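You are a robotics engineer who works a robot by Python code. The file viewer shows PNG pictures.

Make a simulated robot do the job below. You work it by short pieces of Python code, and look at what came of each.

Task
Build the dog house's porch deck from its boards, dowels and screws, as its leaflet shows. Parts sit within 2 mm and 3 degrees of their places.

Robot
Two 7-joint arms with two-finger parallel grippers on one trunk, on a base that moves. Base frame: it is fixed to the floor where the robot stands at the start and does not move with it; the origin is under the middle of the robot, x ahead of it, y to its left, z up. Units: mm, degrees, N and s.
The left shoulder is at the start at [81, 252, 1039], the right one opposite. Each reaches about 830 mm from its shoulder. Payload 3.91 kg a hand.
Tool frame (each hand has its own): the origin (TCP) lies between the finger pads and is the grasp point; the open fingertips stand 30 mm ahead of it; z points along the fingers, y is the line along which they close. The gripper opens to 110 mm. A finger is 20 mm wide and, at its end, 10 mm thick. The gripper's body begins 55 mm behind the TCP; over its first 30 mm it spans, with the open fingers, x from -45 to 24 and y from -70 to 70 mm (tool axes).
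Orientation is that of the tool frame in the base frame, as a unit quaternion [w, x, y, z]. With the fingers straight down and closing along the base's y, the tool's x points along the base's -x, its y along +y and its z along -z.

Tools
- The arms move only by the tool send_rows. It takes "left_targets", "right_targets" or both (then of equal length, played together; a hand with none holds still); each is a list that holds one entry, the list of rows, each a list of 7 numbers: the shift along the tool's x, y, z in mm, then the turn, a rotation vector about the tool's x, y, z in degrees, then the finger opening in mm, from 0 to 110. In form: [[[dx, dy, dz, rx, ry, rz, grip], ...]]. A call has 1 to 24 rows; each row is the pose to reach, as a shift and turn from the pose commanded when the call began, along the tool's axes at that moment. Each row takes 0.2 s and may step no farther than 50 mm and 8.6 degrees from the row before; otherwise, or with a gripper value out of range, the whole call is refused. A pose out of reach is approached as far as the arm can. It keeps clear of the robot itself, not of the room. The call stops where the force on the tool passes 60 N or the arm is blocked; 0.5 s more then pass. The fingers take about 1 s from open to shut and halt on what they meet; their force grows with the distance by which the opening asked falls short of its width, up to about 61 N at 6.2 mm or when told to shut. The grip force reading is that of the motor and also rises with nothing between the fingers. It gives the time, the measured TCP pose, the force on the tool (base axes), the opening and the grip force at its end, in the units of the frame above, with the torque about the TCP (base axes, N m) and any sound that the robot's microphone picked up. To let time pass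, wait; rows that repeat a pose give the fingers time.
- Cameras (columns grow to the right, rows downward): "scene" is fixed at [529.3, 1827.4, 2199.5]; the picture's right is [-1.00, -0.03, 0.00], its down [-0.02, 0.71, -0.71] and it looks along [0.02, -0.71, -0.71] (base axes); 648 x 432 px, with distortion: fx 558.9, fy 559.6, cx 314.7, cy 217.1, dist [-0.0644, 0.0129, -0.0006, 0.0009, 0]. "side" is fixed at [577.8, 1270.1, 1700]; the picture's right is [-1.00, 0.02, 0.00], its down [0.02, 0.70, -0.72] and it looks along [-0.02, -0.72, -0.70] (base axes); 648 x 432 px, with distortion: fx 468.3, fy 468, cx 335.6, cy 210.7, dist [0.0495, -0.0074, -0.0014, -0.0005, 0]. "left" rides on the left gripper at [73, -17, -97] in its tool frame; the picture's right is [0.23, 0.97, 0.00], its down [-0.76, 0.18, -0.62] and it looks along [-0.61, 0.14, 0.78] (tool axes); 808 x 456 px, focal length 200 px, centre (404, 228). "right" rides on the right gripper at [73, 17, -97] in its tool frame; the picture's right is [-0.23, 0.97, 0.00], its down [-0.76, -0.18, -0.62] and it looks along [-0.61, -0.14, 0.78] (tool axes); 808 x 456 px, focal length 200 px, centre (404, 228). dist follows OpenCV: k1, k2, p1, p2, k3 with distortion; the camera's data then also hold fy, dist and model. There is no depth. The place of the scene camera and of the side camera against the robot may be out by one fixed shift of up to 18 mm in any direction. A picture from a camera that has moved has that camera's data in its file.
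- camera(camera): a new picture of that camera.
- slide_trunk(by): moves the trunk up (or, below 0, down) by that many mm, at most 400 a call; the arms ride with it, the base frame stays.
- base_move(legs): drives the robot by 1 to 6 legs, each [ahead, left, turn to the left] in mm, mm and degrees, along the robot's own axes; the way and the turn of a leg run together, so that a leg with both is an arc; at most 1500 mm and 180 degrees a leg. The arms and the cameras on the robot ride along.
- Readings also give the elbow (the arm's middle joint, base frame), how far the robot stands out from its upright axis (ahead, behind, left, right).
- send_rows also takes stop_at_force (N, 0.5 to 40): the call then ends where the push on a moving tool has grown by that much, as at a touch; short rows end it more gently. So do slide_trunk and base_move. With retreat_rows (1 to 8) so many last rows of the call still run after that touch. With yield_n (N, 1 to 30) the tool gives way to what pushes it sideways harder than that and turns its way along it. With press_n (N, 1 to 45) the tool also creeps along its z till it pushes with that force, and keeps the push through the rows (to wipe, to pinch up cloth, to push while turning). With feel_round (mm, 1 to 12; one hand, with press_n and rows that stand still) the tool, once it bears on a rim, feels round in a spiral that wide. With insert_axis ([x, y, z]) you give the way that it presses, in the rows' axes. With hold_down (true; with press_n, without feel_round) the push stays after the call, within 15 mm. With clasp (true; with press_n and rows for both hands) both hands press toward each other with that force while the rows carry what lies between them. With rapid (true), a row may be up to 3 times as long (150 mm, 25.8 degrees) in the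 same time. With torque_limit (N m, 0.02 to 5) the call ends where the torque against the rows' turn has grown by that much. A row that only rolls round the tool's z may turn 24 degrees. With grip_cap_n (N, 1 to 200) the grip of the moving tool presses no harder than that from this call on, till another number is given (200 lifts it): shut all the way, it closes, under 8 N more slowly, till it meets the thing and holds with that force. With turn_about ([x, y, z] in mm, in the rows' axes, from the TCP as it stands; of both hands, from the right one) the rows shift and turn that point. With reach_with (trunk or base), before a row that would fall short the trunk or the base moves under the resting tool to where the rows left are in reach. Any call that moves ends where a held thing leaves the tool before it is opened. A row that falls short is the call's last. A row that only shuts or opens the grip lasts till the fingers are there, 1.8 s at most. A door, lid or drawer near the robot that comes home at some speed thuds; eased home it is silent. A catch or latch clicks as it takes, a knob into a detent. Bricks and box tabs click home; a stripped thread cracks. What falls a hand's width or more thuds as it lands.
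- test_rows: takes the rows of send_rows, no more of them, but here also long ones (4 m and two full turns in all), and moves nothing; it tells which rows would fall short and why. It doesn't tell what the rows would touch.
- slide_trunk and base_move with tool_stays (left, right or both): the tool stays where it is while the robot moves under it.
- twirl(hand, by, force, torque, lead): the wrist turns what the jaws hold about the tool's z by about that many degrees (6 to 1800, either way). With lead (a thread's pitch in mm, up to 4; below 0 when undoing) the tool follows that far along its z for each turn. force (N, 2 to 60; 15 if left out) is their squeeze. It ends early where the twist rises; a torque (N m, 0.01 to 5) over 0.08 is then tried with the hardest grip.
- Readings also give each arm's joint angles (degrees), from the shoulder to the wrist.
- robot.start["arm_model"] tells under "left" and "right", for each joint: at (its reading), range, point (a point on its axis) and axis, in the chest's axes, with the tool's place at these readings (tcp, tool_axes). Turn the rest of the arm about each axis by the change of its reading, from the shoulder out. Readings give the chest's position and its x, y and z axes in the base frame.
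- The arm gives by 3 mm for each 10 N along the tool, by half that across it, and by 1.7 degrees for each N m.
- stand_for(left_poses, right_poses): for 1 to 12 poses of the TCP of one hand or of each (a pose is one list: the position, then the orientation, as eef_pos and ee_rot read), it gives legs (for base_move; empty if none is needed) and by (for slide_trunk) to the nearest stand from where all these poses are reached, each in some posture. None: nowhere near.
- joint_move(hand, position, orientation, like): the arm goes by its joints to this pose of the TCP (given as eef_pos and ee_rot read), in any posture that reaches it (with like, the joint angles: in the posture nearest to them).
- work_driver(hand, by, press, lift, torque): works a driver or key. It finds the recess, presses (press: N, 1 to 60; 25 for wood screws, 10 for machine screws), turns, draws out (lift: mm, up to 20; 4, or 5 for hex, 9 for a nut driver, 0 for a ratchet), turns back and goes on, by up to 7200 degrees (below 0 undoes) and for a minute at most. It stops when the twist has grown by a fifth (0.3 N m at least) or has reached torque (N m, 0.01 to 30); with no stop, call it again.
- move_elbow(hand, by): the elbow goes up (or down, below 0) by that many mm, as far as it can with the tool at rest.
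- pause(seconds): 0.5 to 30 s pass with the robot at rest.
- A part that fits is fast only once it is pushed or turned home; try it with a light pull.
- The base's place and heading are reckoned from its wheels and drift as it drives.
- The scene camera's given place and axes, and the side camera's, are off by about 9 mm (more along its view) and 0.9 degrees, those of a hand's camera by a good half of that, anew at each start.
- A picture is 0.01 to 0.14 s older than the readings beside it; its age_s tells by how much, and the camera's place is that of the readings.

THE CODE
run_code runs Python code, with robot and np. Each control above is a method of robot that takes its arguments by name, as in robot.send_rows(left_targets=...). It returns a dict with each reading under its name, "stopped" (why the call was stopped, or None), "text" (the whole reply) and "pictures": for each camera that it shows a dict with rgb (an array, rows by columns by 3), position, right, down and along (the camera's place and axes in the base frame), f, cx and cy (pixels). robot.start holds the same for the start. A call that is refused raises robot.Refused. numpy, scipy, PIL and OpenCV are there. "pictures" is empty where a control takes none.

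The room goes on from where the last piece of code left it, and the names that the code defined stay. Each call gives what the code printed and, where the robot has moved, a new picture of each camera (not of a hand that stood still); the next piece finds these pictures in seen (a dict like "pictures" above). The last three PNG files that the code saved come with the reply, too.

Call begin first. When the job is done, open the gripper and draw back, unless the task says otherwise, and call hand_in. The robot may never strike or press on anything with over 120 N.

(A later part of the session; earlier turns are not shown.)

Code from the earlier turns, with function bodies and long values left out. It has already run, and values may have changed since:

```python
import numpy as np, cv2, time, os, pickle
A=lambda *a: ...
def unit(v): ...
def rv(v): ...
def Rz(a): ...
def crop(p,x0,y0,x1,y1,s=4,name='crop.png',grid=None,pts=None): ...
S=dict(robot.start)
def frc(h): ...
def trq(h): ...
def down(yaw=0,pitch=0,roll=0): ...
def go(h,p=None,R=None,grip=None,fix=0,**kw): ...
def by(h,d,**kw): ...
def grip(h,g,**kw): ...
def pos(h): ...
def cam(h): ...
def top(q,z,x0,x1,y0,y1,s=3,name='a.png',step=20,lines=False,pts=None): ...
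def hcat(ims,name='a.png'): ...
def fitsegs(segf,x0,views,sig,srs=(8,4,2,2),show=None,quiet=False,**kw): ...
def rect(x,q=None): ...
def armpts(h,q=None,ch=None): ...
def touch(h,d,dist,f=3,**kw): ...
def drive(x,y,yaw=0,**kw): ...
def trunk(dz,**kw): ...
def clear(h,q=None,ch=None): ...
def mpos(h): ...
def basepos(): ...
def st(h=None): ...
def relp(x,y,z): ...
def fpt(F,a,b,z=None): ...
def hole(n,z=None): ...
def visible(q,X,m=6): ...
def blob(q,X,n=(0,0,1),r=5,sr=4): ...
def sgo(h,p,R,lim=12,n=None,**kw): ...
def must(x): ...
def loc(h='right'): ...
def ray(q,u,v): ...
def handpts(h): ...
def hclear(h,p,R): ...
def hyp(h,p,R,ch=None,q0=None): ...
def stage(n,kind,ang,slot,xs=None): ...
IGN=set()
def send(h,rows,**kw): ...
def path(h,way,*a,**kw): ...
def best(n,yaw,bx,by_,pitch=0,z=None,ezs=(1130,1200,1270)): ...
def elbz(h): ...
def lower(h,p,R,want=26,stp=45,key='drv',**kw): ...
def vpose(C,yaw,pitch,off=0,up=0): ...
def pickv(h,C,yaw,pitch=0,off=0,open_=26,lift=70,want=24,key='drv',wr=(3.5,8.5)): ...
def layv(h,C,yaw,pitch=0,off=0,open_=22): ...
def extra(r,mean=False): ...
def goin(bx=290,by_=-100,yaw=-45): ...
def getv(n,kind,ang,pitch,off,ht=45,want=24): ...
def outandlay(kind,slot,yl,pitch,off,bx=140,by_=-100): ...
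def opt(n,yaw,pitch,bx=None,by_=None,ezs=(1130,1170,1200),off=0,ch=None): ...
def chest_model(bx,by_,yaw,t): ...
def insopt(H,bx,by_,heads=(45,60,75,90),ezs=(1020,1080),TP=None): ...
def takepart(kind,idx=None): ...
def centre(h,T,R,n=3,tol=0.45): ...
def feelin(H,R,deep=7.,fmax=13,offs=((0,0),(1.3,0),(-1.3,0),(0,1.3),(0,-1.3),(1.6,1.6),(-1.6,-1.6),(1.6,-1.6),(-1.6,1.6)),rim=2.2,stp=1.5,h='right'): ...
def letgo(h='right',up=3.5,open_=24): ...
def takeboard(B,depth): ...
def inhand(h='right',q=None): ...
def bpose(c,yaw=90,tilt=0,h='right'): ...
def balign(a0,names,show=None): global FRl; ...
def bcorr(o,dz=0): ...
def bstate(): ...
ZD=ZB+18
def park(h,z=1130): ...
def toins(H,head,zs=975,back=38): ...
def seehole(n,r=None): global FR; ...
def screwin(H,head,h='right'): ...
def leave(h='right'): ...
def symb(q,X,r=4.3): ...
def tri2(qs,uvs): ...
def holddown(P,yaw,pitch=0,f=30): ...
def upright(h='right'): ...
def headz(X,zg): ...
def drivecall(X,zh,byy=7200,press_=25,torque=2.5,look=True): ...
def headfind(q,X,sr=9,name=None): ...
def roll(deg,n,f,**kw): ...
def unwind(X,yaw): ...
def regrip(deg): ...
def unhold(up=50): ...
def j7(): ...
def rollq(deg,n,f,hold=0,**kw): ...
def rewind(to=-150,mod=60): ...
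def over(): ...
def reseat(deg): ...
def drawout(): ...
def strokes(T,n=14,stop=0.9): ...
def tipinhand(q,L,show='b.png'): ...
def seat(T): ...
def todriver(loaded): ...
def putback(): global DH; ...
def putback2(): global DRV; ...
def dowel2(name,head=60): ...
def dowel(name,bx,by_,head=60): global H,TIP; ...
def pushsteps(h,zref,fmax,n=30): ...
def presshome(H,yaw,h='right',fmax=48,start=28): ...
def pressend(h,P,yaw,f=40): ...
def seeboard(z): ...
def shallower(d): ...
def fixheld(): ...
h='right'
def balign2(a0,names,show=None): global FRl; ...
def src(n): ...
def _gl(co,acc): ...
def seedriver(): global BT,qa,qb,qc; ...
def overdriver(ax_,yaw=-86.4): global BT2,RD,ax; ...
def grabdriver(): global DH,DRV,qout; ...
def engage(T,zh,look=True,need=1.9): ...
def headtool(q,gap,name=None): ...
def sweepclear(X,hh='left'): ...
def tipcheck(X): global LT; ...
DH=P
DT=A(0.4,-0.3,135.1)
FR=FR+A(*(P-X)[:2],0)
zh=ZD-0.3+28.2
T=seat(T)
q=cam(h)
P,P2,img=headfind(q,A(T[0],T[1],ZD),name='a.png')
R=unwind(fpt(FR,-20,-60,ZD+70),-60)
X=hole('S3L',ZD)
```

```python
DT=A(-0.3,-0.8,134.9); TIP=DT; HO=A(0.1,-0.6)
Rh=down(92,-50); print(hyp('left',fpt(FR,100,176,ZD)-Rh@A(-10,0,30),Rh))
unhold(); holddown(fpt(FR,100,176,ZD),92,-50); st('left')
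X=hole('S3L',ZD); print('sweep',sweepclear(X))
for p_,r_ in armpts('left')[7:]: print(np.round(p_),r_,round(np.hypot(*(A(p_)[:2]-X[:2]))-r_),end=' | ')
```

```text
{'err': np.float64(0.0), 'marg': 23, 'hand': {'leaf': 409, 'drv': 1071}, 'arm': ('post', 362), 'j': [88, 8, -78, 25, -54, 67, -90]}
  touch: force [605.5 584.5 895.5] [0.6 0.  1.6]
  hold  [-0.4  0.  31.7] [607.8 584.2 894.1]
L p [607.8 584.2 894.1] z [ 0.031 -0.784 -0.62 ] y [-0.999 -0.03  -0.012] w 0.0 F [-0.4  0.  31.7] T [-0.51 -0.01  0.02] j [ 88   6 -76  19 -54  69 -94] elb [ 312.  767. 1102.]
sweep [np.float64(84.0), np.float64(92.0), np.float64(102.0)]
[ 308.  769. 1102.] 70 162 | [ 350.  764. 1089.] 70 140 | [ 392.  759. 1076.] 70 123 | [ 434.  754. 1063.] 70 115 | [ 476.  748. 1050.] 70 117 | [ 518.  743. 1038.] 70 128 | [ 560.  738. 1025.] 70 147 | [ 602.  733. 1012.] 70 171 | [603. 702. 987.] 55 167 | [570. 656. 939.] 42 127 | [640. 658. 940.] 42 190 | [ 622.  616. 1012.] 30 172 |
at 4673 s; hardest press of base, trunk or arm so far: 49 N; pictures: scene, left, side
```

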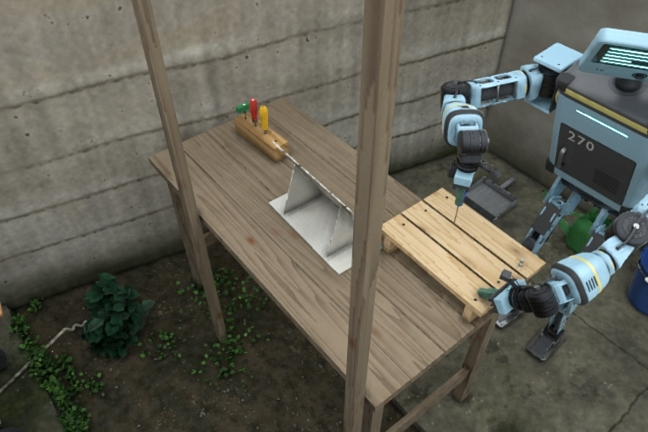

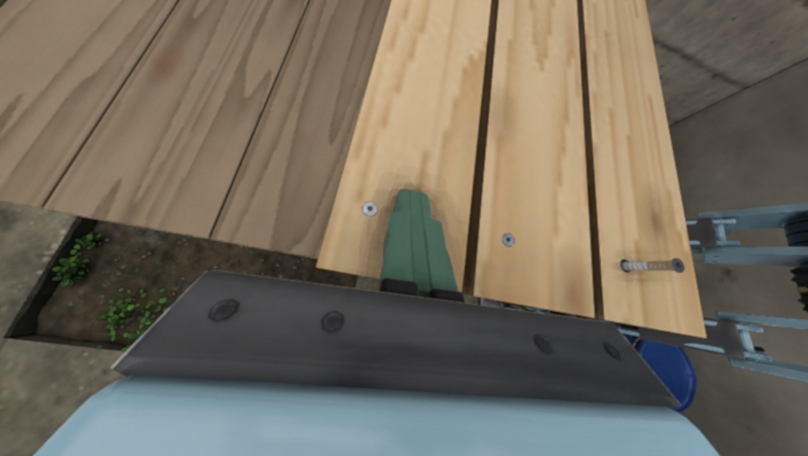

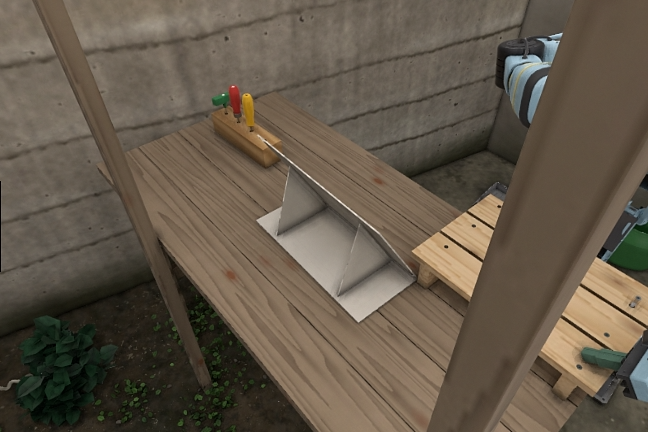

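```python
unhold(60); must(sgo('left',pos('left')+[-45,-20,10],down(95,-45)))
b=basepos(); drive(b[0]+45,b[1]+60)
ql=cam('left'); X=fpt(FR,24,176,ZD)
if visible(ql,X): P,P2,_=headfind(ql,X,sr=12); FR=FR+A(*(P-X)[:2],0); print(FR)
holddown(fpt(FR,100,176,ZD),95,-45); st('left')
X=hole('S3L',ZD); print('sweep',sweepclear(X))
for p_,r_ in armpts('left')[7:]: print(np.round(p_),r_,round(np.hypot(*(A(p_)[:2]-X[:2]))-r_),end=' | ')
R=upright(); HS=hole('S3L',ZD+28); must(sgo(h,HS+[0,0,36]-R@DT,R,fix=1,hold=3)); q=cam(h); P,P2,img=headfind(q,HS,name='a.png'); st(h)
```

```text
base [  0.3 572.3   0.7] None
  head ring [529.  568.2 868.8] recess [529.6 567.5 868.8] score 0.94
[504.4 392.3  -0.2]
  touch: force [606.2 581.2 897.3] [-0.3 -0.3  0.3]
  hold  [ 0.6  0.1 30.7] [607.3 579.9 895.7]
L p [607.3 579.9 895.7] z [ 0.073 -0.728 -0.682] y [-0.996 -0.089 -0.011] w 0.0 F [ 0.6  0.1 30.7] T [-0.43 -0.04  0.  ] j [ 86  16 -83  55 -65  50 -66] elb [ 346.  881. 1094.]
sweep [np.float64(77.0), np.float64(85.0), np.float64(95.0)]
[ 342.  885. 1094.] 70 257 | [ 378.  862. 1084.] 70 227 | [ 414.  838. 1074.] 70 200 | [ 450.  814. 1065.] 70 177 | [ 486.  791. 1055.] 70 160 | [ 522.  767. 1045.] 70 151 | [ 558.  743. 1035.] 70 149 | [ 594.  719. 1026.] 70 156 | [596. 690. 998.] 55 155 | [566. 647. 946.] 42 119 | [636. 653. 947.] 42 185 | [ 621.  604. 1015.] 30 169 |   head ring [426.9 569.4 896.8] recess [426.9 569.1 896.8] score 0.92
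R p [ 424.6  568.7 1067.3] z [ 0.001  0.002 -1.   ] y [0.865 0.502 0.002] w 26.2 F [-0.   0.8 -1.3] T [-0.01 -0.04 -0.01] j [106  14 -79 100 -91 100 -34] elb [ 376.  267. 1200.]
at 4690 s; hardest press of base, trunk or arm so far: 49 N; pictures: scene, right, left, side, a.png
```

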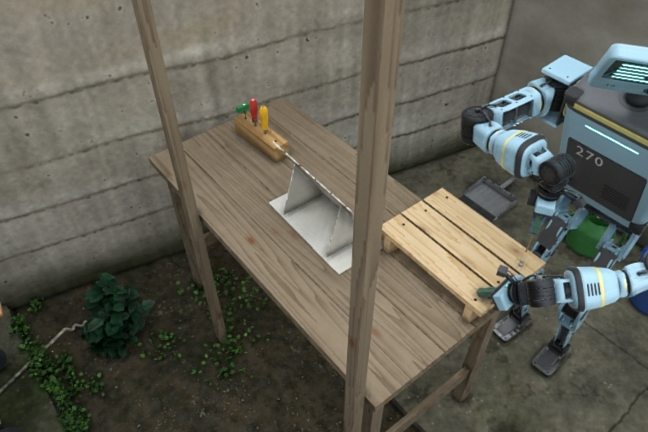

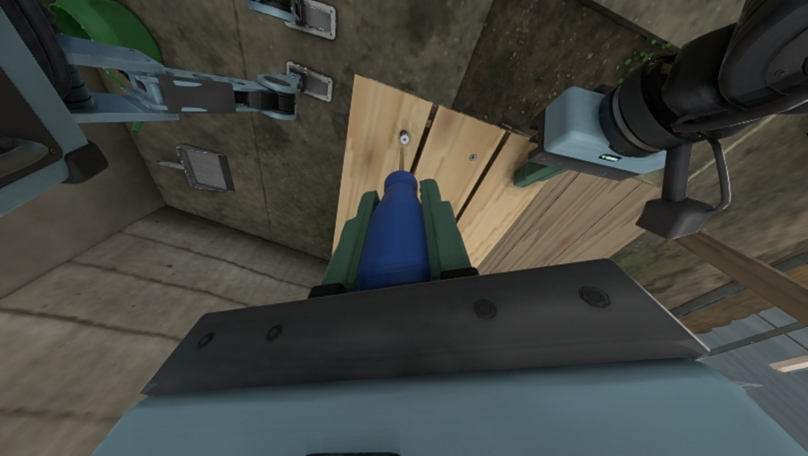

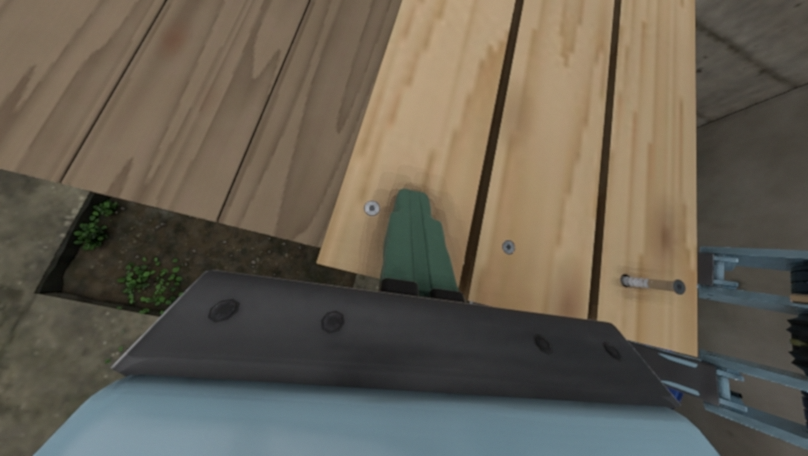

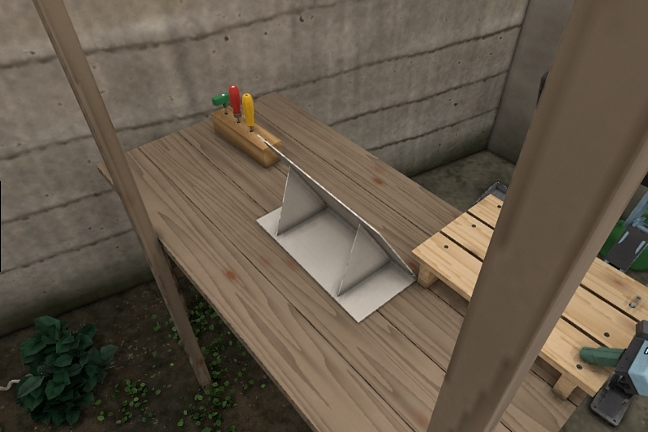

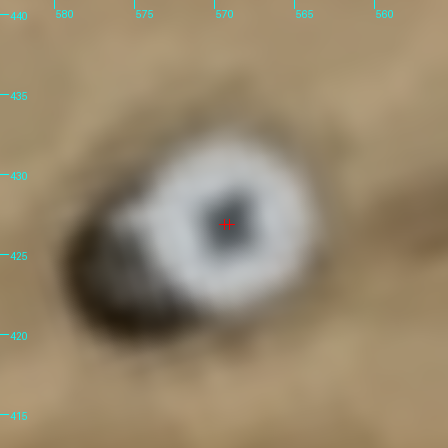

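```python
rewind(-150,0); zh=ZD-0.3+28.2
T=engage((P+P2)/2,zh,'far'); T=strokes(T,6,stop=1.4)
```

```text
head ring [426.8 568.9 896.7] recess [427.  568.9 896.7] score 0.94
  engaged [-0.3 -0.5 s6.2] try0 -0.1 2.0/-0.02 off [-1.7  0.6]
  stroke 0 24.9/0.22 23.9/0.20 23.5/0.20 w 26.2 F [-2. -2. 18.] L [-0.  1. 28.] 07:08
  engaged [0.5 -0.6 s6.2] [-0.3 0.0 s6.2] try0 3.5 off [ 1.4 -1.8]
  stroke 1 23.5/0.24 21.2/0.29 20.1/0.34 w 26.2 F [-0. -1. 18.] L [-0.  1. 29.] 07:10
  engaged [1.5 -1.3 s5.9] [0.5 0.6 s6.0] [0.6 0.4 s6.1] [0.3 -0.3 s5.9] try0 2.9 off [-0.7  0.8]
  stroke 2 19.1/0.36 19.5/0.37 18.8/0.43 w 26.2 F [-1. -2. 19.] L [ 0. -1. 29.] 07:12
  engaged [0.5 -0.6 s6.4] [0.1 0.1 s6.0] try0 2.4 off [ 0.2 -1.2]
  stroke 3 17.4/0.43 16.2/0.45 16.5/0.47 w 26.2 F [ 0. -2. 19.] L [-1.  0. 29.] 07:14
  engaged [-0.9 0.0 s6.3] [-0.2 0.5 s6.1] try0 2.3 off [-0.3  0.2]
  stroke 4 15.4/0.41 14.5/0.55 13.0/0.57 w 26.2 F [-1. -1. 20.] L [ 0.  0. 29.] 07:15
  engaged [0.5 0.0 s6.4] try0 2.9 off [ 0.3 -0.9]
  stroke 5 13.5/0.55 12.3/0.57 10.4/0.62 w 26.2 F [ 0. -3. 21.] L [-0.  0. 29.] 07:17
  engaged [0.8 0.7 s6.6] [-1.2 -0.7 s6.2] [-0.3 0.1 s6.1] try0 3.5 off [-1.   0.1]
at 4784 s; hardest press of base, trunk or arm so far: 49 N; pictures: scene, right, side, a.png
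```

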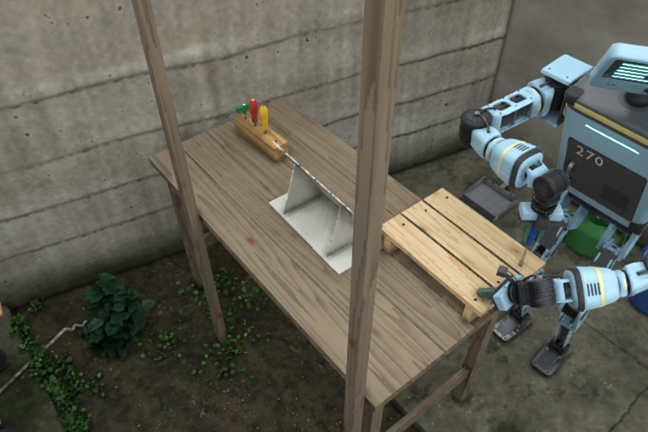

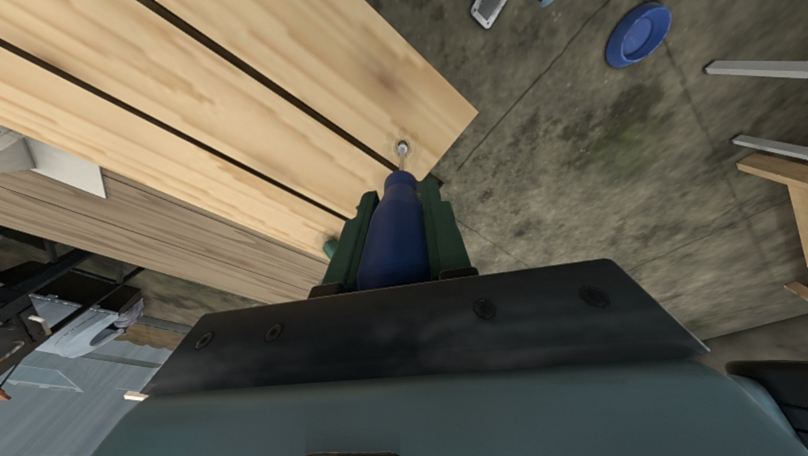

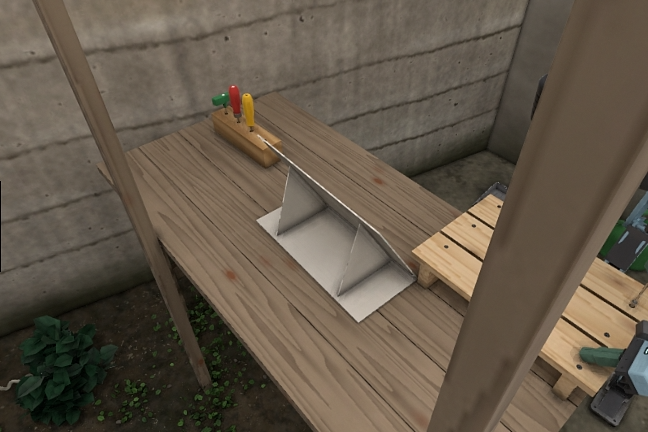

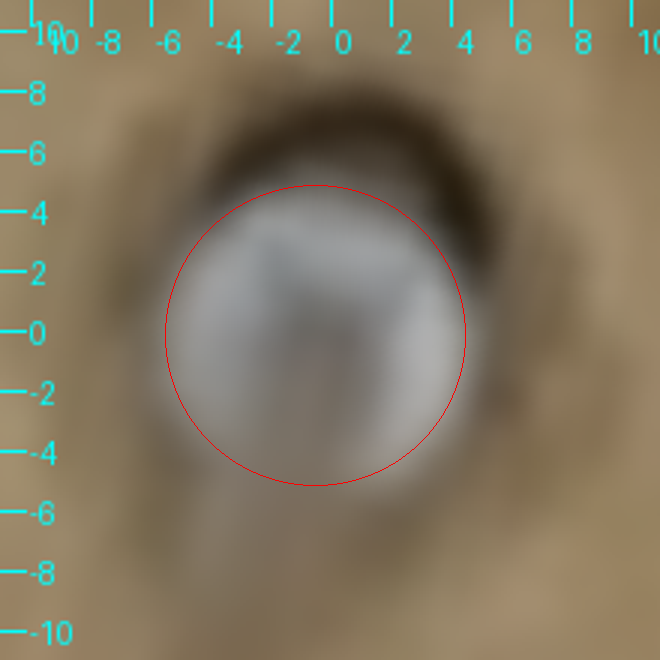

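```python
T=strokes(T,8,stop=1.4); T=seat(T)
R=upright(); go(h,A(T[0],T[1],ZD+40)-R@DT,R,fix=1,quiet=True,hold=2); q=cam(h); P,P2,img=headfind(q,A(T[0],T[1],ZD),name='a.png')
```

```text
stroke 0 9.9/0.68 8.3/0.72 7.8/0.74 w 26.2 F [-1.  0. 21.] L [-0. -1. 28.] 07:19
  engaged [-0.6 0.6 s6.2] [0.1 0.2 s6.4] try0 1.6 1.6/0.72 pushed 1.6 off [-1.1 -0.7]
  stroke 1 6.4/0.72 6.3/0.79 6.9/0.79 w 26.2 F [-0. -2. 20.] L [-0. -1. 29.] 07:20
  engaged [-0.8 0.3 s6.5] [-1.0 0.3 s6.7] [-0.1 0.0 s6.9] try0 2.5 off [1.4 0.9]
  stroke 2 5.7/0.82 3.7/0.84 3.8/0.87 w 26.2 F [-0. -1. 20.] L [ 0.  1. 28.] 07:22
  engaged [-0.4 1.4 s6.2] [0.5 0.2 s6.3] try0 2.6 off [ 1.1 -0.8]
  stroke 3 1.5/0.89 1.7/0.93 1.7/0.92 w 26.2 F [-0. -3. 20.] L [-0. -1. 28.] 07:23
  engaged [0.9 0.6 s6.5] [0.6 0.7 s6.4] [-1.3 0.0 s6.4] [-0.3 0.0 s6.4] try0 3.6 off [-1.8 -0.6]
  stroke 4 1.0/1.00 -1.3/0.32 -1.5/1.01 w 26.2 F [ 1. -3. 21.] L [-0. -2. 29.] 07:25
  engaged [-0.6 0.3 s4.3] [0.2 -0.5 s4.1] try0 3.3 off [ 0.5 -0.1]
  seat -1.9/1.05 -2.0/1.05 -1.4/1.01 -2.5/1.09 -1.8/1.04 -1.8/1.00 -1.3/1.07 -2.2/1.02 -2.4/1.06 -2.8/1.03 -2.9/1.07 -3.0/1.05 -1.9/1.06 -3.4/1.01 -2.9/1.09 -2.9/1.01 -3.3/1.08 -3.4/1.08 -1.6/1.07 -3.0/1.06 -3.1/1.06 -3.1/1.08 -3.2/1.08 -3.3/1.06 -3.4/1.10 -2.3/1.09 -2.4/0.84 -4.4/1.37 +3:1.50 w26.8
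  seated, tip -4.5 w 26.7
  head ring [425.2 569.5 868.8] recess [425.4 569.5 868.8] score 0.65
at 4895 s; hardest press of base, trunk or arm so far: 49 N; pictures: scene, right, side, a.png
```

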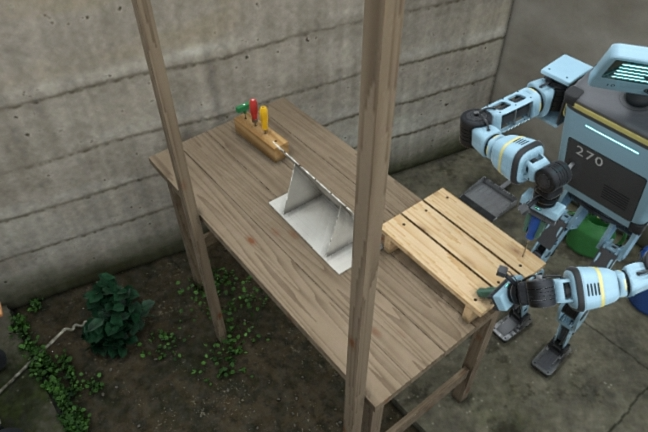

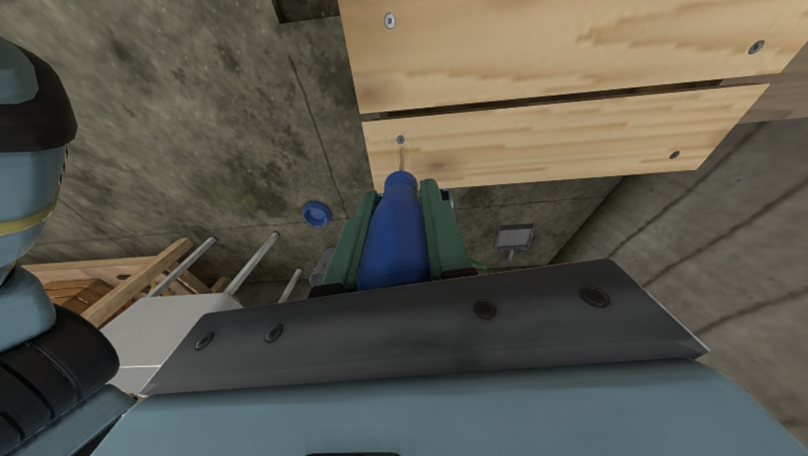

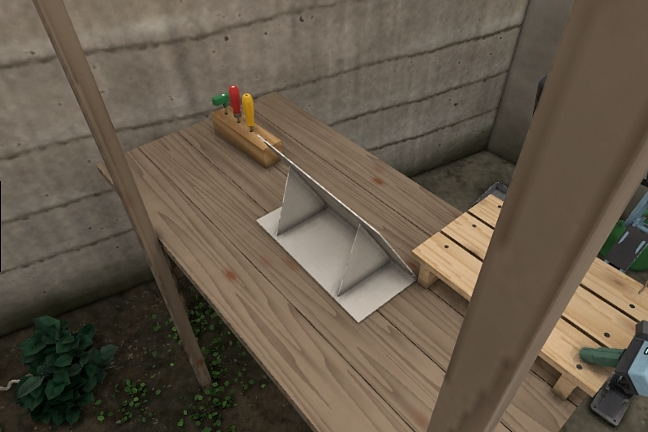

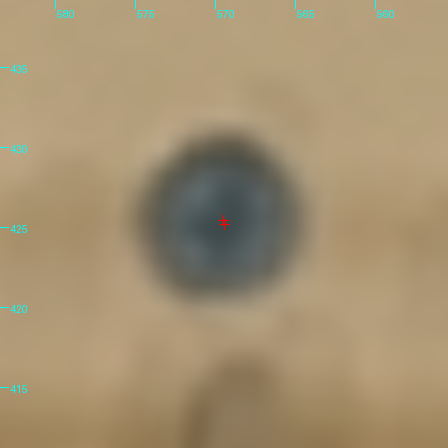

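```python
rewind(-60); T=engage(T,ZD-0.8); log=[]; w0=S['right_width']
for i in range(14):
    r=rollq(3 if trq(h)[2]>0.6 else 5,3,20); t_=trq(h)[2]; log.append('%.1f/%.2f/w%.1f'%(over(),t_,S['right_width']))
    must(not r['stopped'] and not extra(r))
    if t_>1.62 or S['right_width']>w0+1.6: break
print(' '.join(log))
for i in range(4):
    rollq(-3,3,10)
    if trq(h)[2]<0.3: break
rollq(0,3,1); by(h,[0,0,12],step=2.5,quiet=True); print(S['right_width'],frc(h))
```

```text
engaged [0.5 0.8 s4.3] [-0.4 -1.0 s4.0] [-0.4 0.0 s4.1] try0 2.6 off [-0.8  0. ]
-3.0/1.37/w26.6 -3.9/1.57/w26.6 -3.9/1.66/w26.6
26.6 [-1.2   0.12 -0.7 ]
at 4908 s; hardest press of base, trunk or arm so far: 49 N; pictures: scene, right, side, a.png
```

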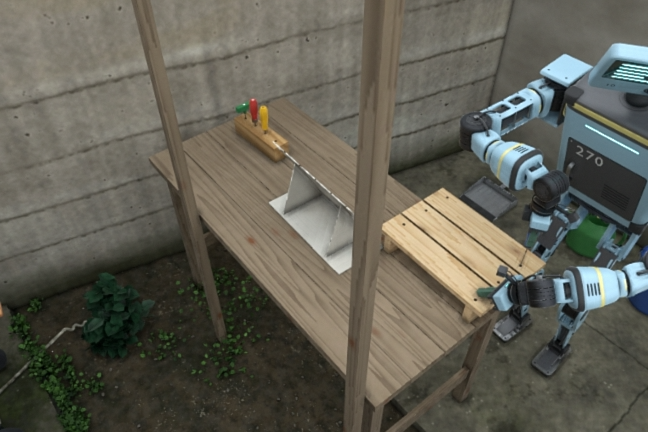

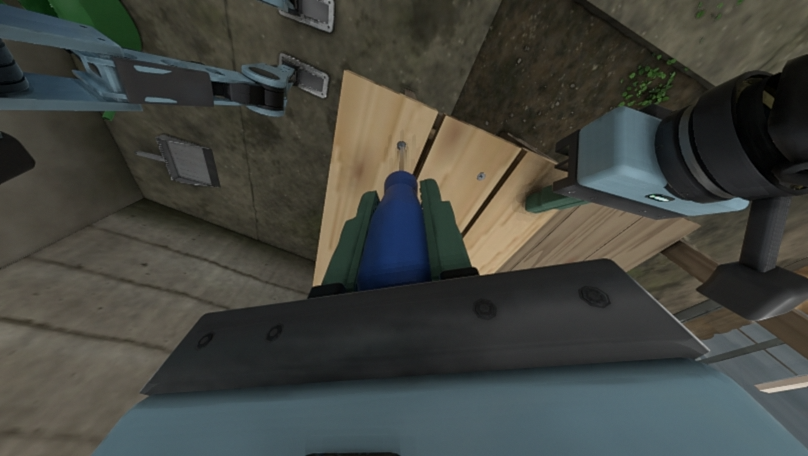

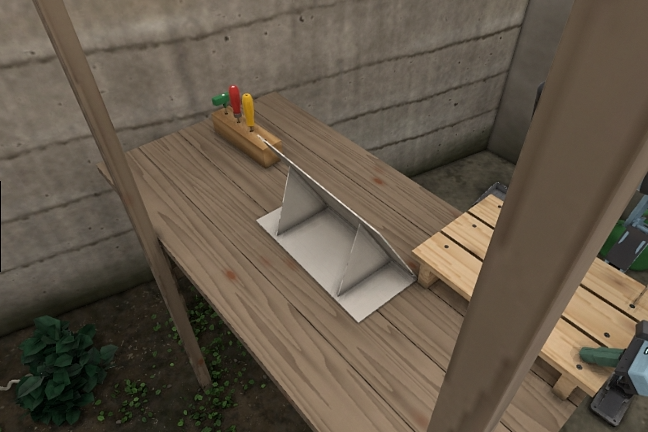

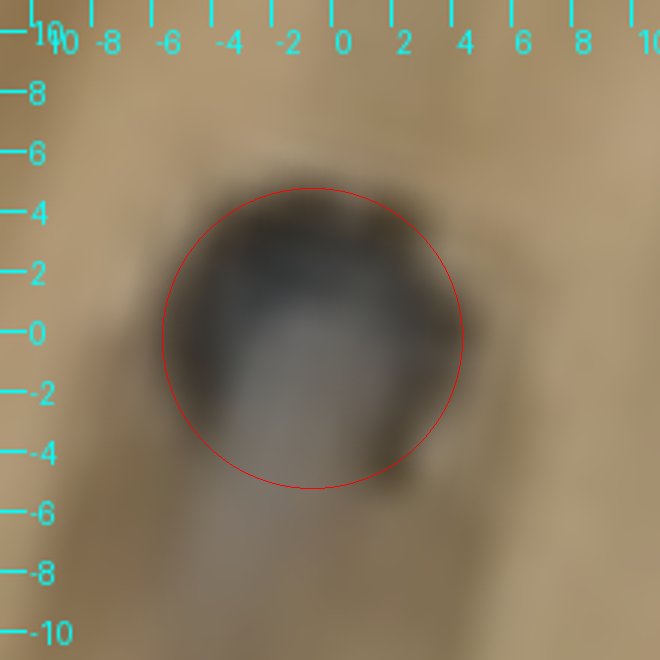

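```python
by(h,[0,0,60],quiet=True); R=unwind(fpt(FR,-20,40,ZD+90),-86); q=cam(h); tipinhand(q,134.6,'b.png')
unhold(60); must(sgo('left',[500,680,1040],down(80,-15)))
todriver(True)
R=down(-86.2); must(sgo(h,DH+[-30,20,110]-R@DT,R)); must(sgo(h,DH+[0,0,45]-R@DT,R,fix=1,hold=2))
q=cam(h); P,dia,_=blob(q,DH,r=5,sr=9); print('  hole',P.round(1),round(float(dia),1)); top(q,852,P[0]-25,P[0]+25,P[1]-25,P[1]+25,8,'a.png',10,pts=[P]); print(S['right_width'])
```

```text
base [152.8  -3.6   1.1] None
  localize n 56 shift [-3.62 -6.32 -0.25 -0.03] med 0.06
  hole [ 637.8 -434.8  852. ] 10.3
26.7
at 4935 s; hardest press of base, trunk or arm so far: 49 N; pictures: scene, right, left, side, b.png, a.png
```

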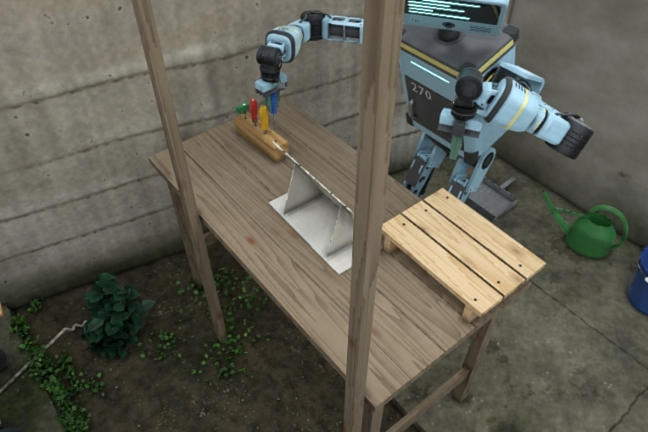

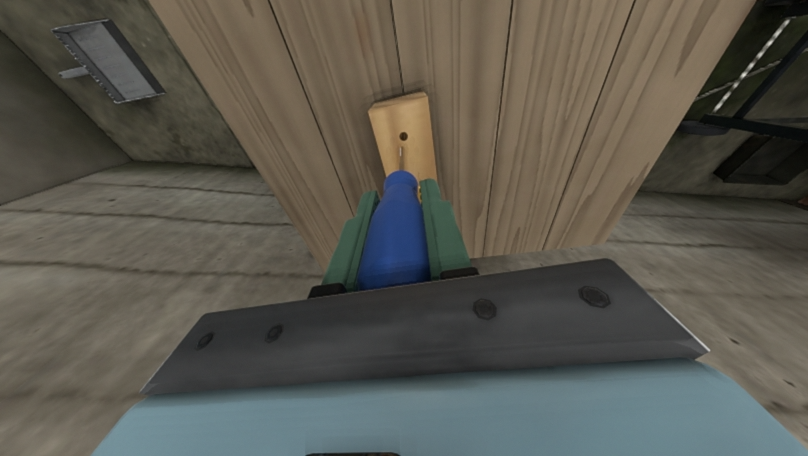

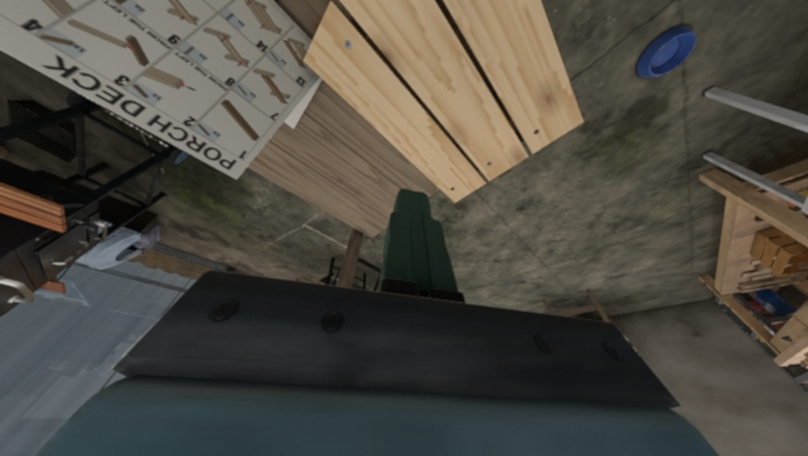

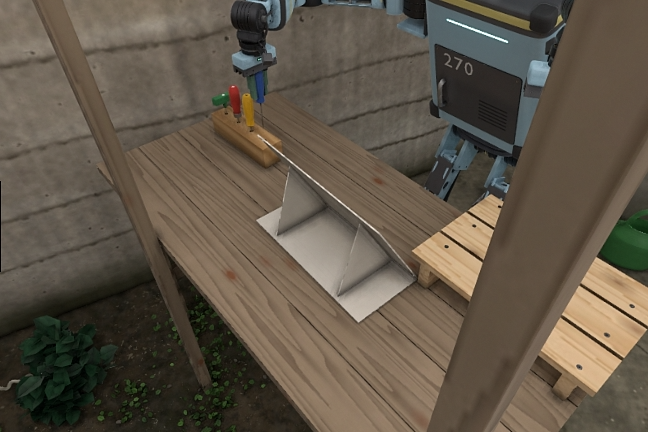

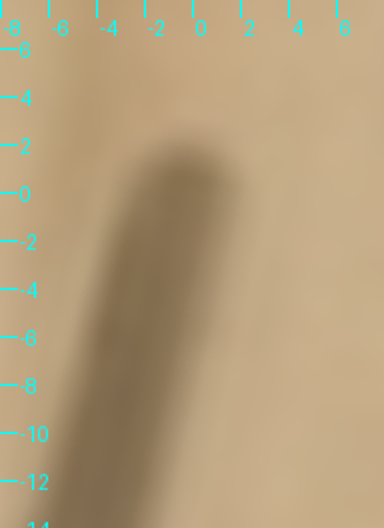

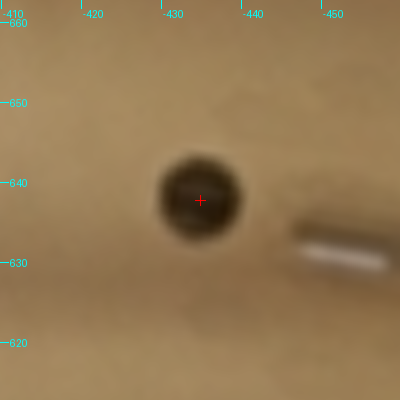

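```python
DT=A(0.1,-0.4,134.6); TIP=DT; DH=P
centre(h,P+[0,0,4],R); r=touch(h,[0,0,-1],30,3); must(not r['stopped'])
putback2(); qs=[cam(h)]
must(sgo(h,[620,-470,1060],down(-83,0),fix=1)); qs.append(cam(h))
must(sgo(h,[600,-425,1040],down(-26,0),fix=1)); qs.append(cam(h)); print(clear(h))
BT=tri2(qs,[symb(q,A(636,-427.5,976.5)) for q in qs]); top(qs[1],976.5,610,660,-455,-405,12,'a.png',10)
```

```text
touch: none [ 638.2 -434.5  961.8] [ 1.1 -0.1 -0.8]
[-0.   -0.02 -1.  ] [0.  0.7 0.1]
  touch: force [ 636.5 -433.   920. ] [-0.3  0.2  0.1]
  tip [ 635.7 -436.   785.4]
{'wall': 154, 'leaf': 203, 'drv': 96, 'post': 378, 'tab': 302}
  tri [ 635.9 -426.4  977.3] [np.float64(0.7), np.float64(1.1), np.float64(0.6)]
at 4960 s; hardest press of base, trunk or arm so far: 49 N; pictures: scene, right, side, a.png
```

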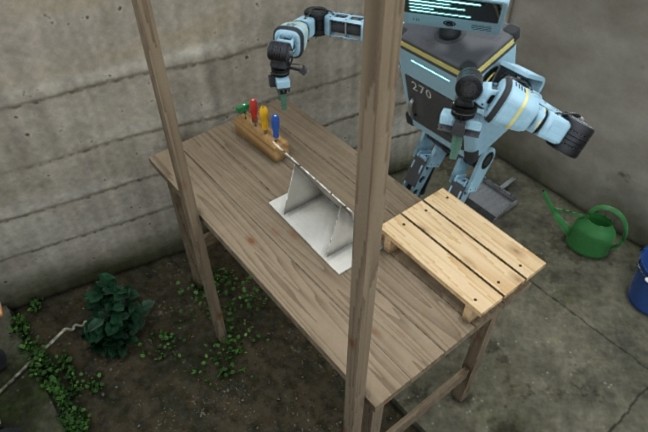

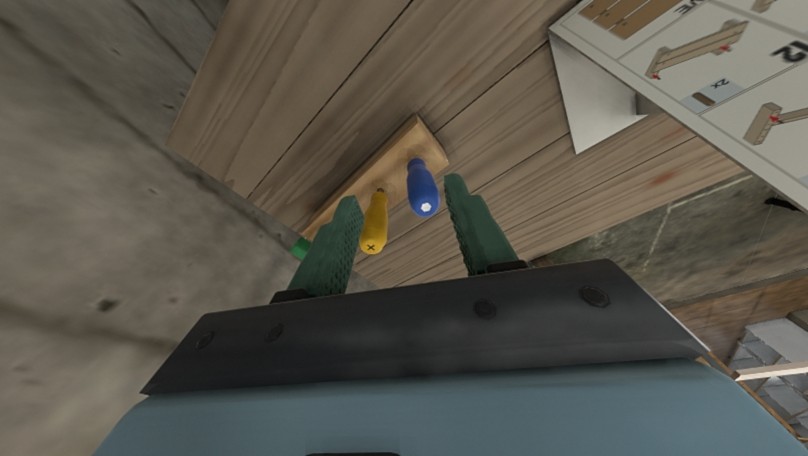

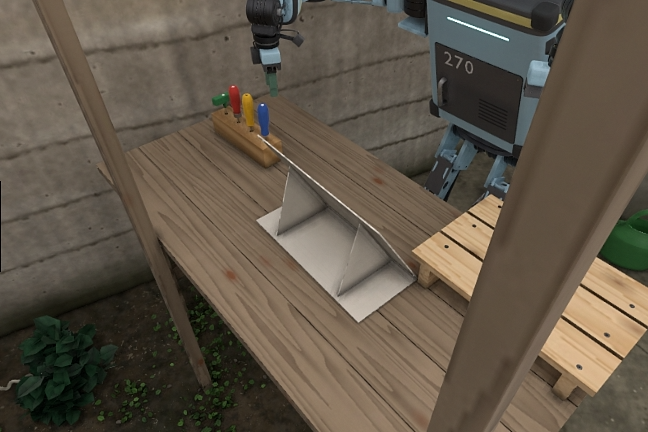

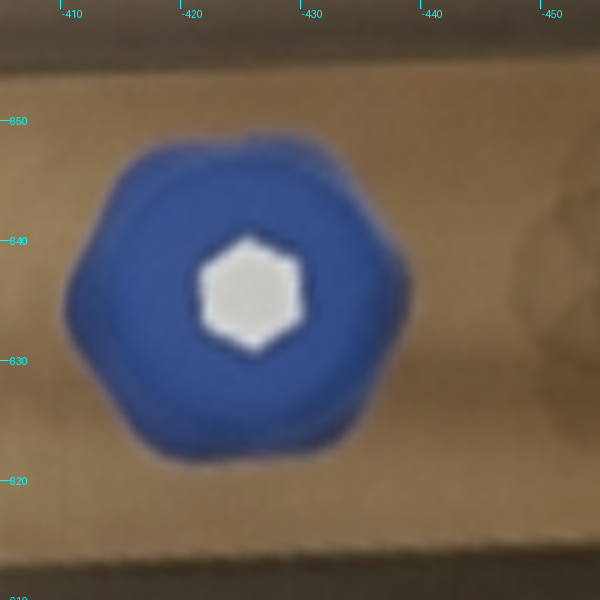

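```python
ax=unit([1.3,-5.7,-97]); w=np.cross([0,0,-1],ax); Rt=rv(unit(w)*np.degrees(np.arcsin(np.linalg.norm(w)))); R1=Rt@down(-27); R2=Rt@down(-87)
must(sgo(h,BT-ax*48,R1,grip=44,fix=2)); q=cam(h); uv=symb(q,BT); P=q['position']+ray(q,*uv)*(BT[2]-q['position'][2])/ray(q,*uv)[2]; print('top now',P.round(1)); BT2=(P+BT)/2
IGN.add('drv')
try:
    must(not go(h,BT2+ax*6,R1,step=8,stop_at_force=2.5,quiet=True)['stopped']); go(h,BT2+ax*6,R1,fix=2,quiet=True); print(frc(h).round(1),(mpos(h)-BT2-ax*6).round(1))
    q=cam(h); crop(q,300,100,520,300,4,'a.png')
    grip(h,0); print('w',S['right_width'],frc(h).round(1)); must(25<S['right_width']<28.5 and np.abs(frc(h)).max()<6)
    by(h,-ax*2,quiet=True); p0=pos(h)
    for k_ in range(1,5):
        r=go(h,p0,Rt@down(-27-15*k_),quiet=True,stop_at_force=5); print(frc(h).round(1),r['stopped']); must(not r['stopped'])
    touch(h,ax,5,2); w_=S['right_width']
    send(h,[[0,0,0,0,0,0,float(g)] for g in (w_+0.5,w_+3.5,w_+3.5,w_+3.5,w_+8,w_+8,w_+14,56,56)])
    must(not by(h,-ax*60,step=10,quiet=True,stop_at_force=3)['stopped'])
finally: IGN.discard('drv')
by(h,[0,0,30],quiet=True); q=cam(h); crop(q,300,20,500,260,4,'b.png')
```

```text
top now [ 636.  -426.4  977.3]
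[-0.1 -0.2 -0.7] [ 0.3 -1.5  1.2]
w 26.3 [-0.9 -0.1  0.6]
[ 0.1 -0.4 -0.2] None
[-0.6 -1.8 -0.9] None
[-0.5 -3.3 -0.3] None
[-0.3 -4.2  0.9] None
  touch: force [ 635.3 -427.1  972.4] [ 0.3 -3.4 -0.2]
at 4978 s; hardest press of base, trunk or arm so far: 49 N; pictures: scene, right, side, a.png, b.png
```

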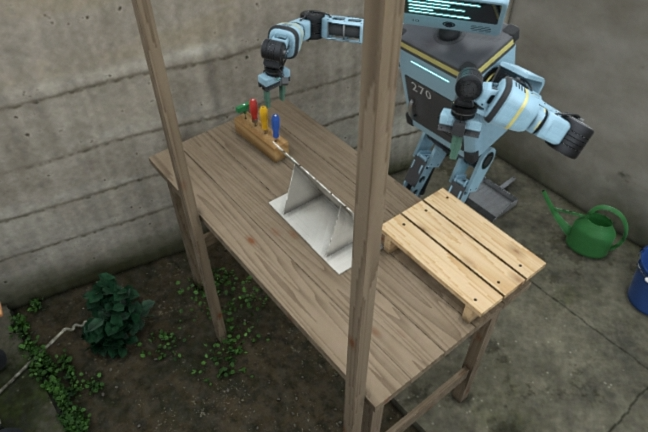

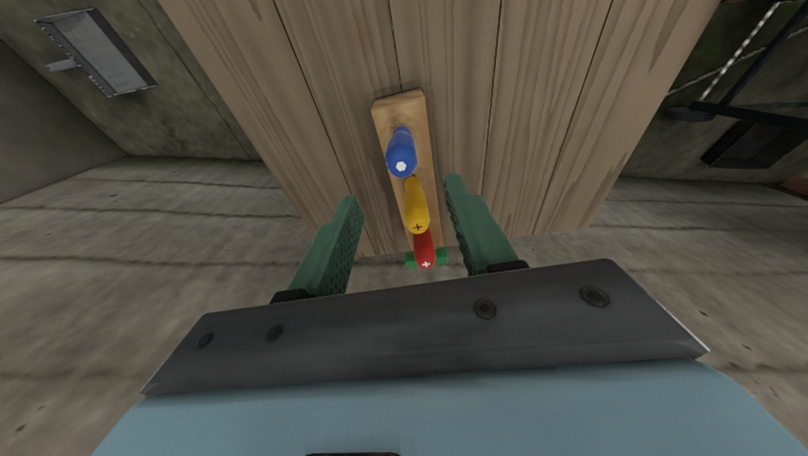

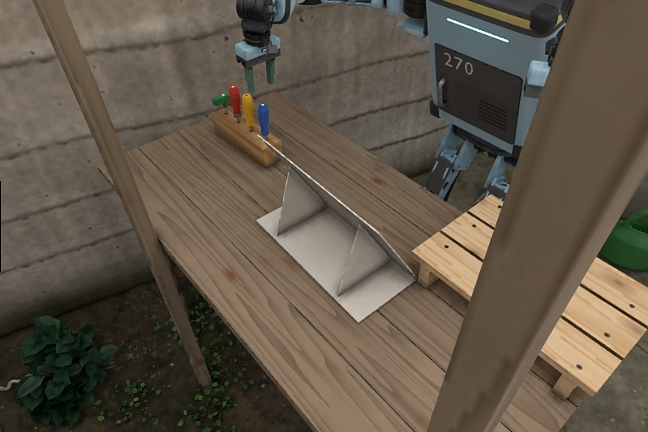

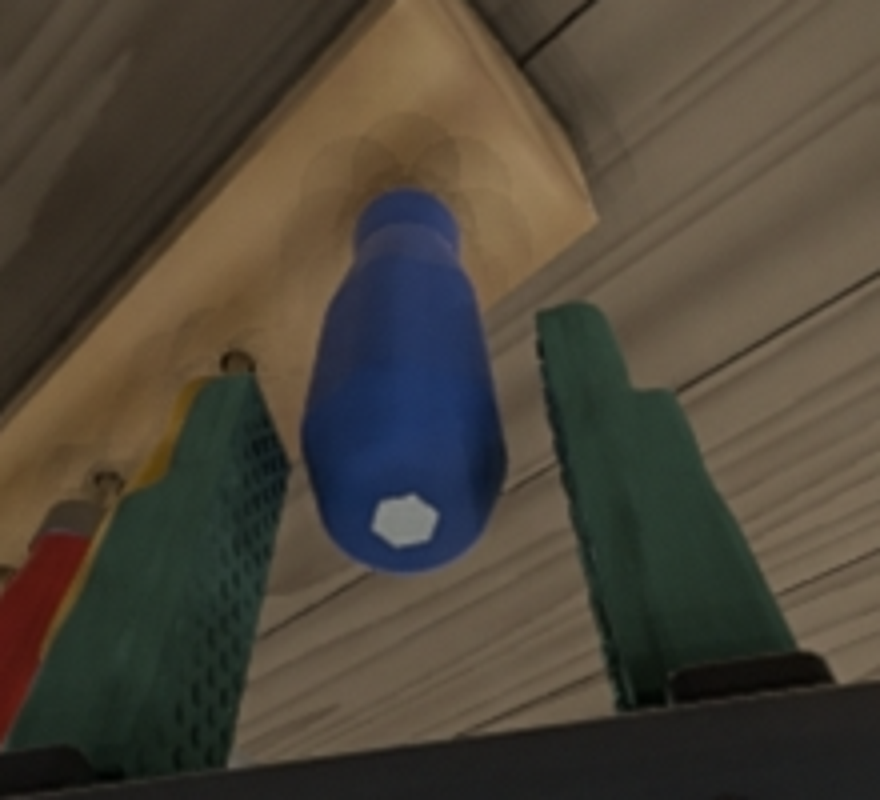

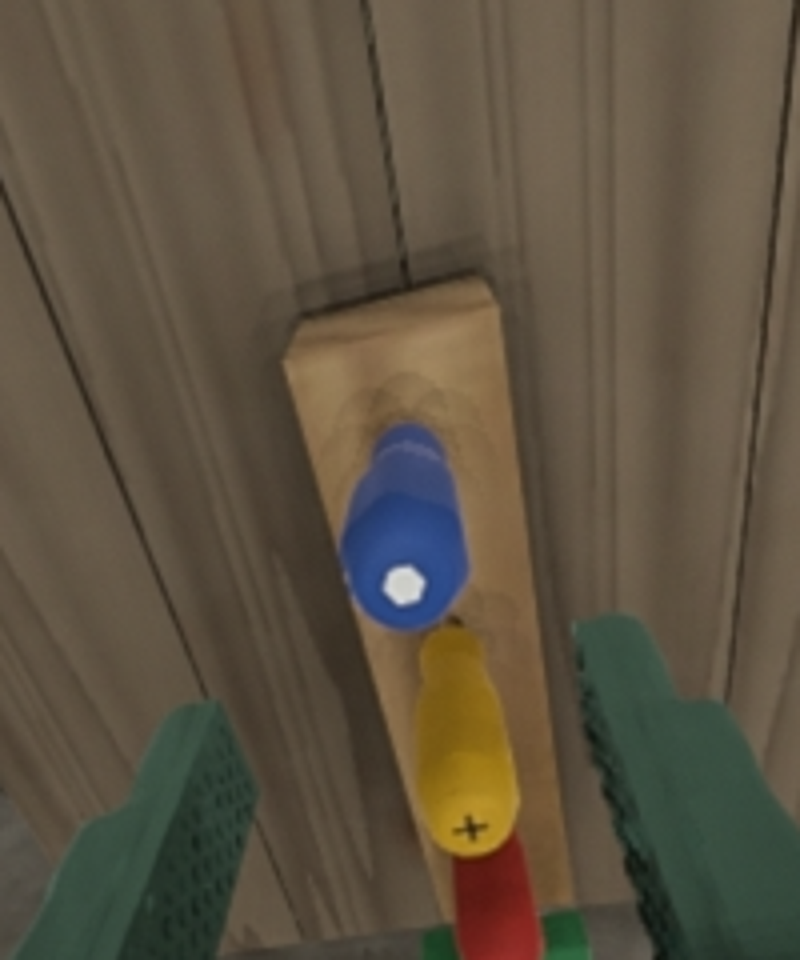

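```python
must(sgo(h,[540,-300,1100],down(-70,0),grip=110)); must(sgo(h,relp(400,-200,1100),down(-60,0)))
drive(-15,75); trunk(-70); loc('left'); drive(-40,495)
QF=[]
for p_,yw in (([490,200,1030],-90),([490,330,1060],-90),([490,520,1030],-90)):
    must(sgo(h,p_,down(yw,0),fix=1,hold=1)); QF.append(cam(h))
X=fpt(A(501,391,-0.2),-24,-176,ZD); P,P2,_=headfind(QF[0],X,sr=14); FR=A(501,391,-0.2)+A(*(P-X)[:2],0)
Bs=[]
for a in (104,0,-104):
    c=fpt(FR,a,0,ZD); B=fitsegs(rect,[*c,90+FR[2],440,95],QF,[3,3,1,1,0,0],srs=(3,2,2,2)); Bs.append(B)
for B in Bs: print('board rel. to the middle one',(Rz(-(Bs[1][3]-90))@(A(B[:3])-A(Bs[1][:3]))).round(2),'yaw',round(B[3]-Bs[1][3],2))
hcat([top(QF[2],ZD,330,680,490,630,2.6,None,20),top(QF[1],ZD,330,680,290,490,2.6,None,20),top(QF[0],ZD,330,680,150,290,2.6,None,20)],'a.png')
```

```text
base [-12.9  72.9   0. ] None
  chest [  36.   73. 1144.] bow 26.9 None
  localize n 58 shift [-1.86  0.33 -0.07  0.36] med 0.06
  base [-38.  489.7   0.3] None
  head ring [473.6 215.1 868.8] recess [473.6 215.  868.8] score 0.87
fit [602.42 389.95 870.21  89.53 440.    95.  ] n 194 med 0.17 inl 1.0
fit [499.09 390.6  870.66  89.48 440.    95.  ] n 262 med 0.15 inl 1.0
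fit [395.52 391.71 869.53  89.43 440.    95.  ] n 256 med 0.17 inl 0.98
board rel. to the middle one [103.33   0.27  -0.45] yaw 0.05
board rel. to the middle one [0. 0. 0.] yaw 0.0
board rel. to the middle one [-103.58    0.17   -1.13] yaw -0.05
at 5001 s; hardest press of base, trunk or arm so far: 49 N; pictures: scene, right, left, side, a.png
```

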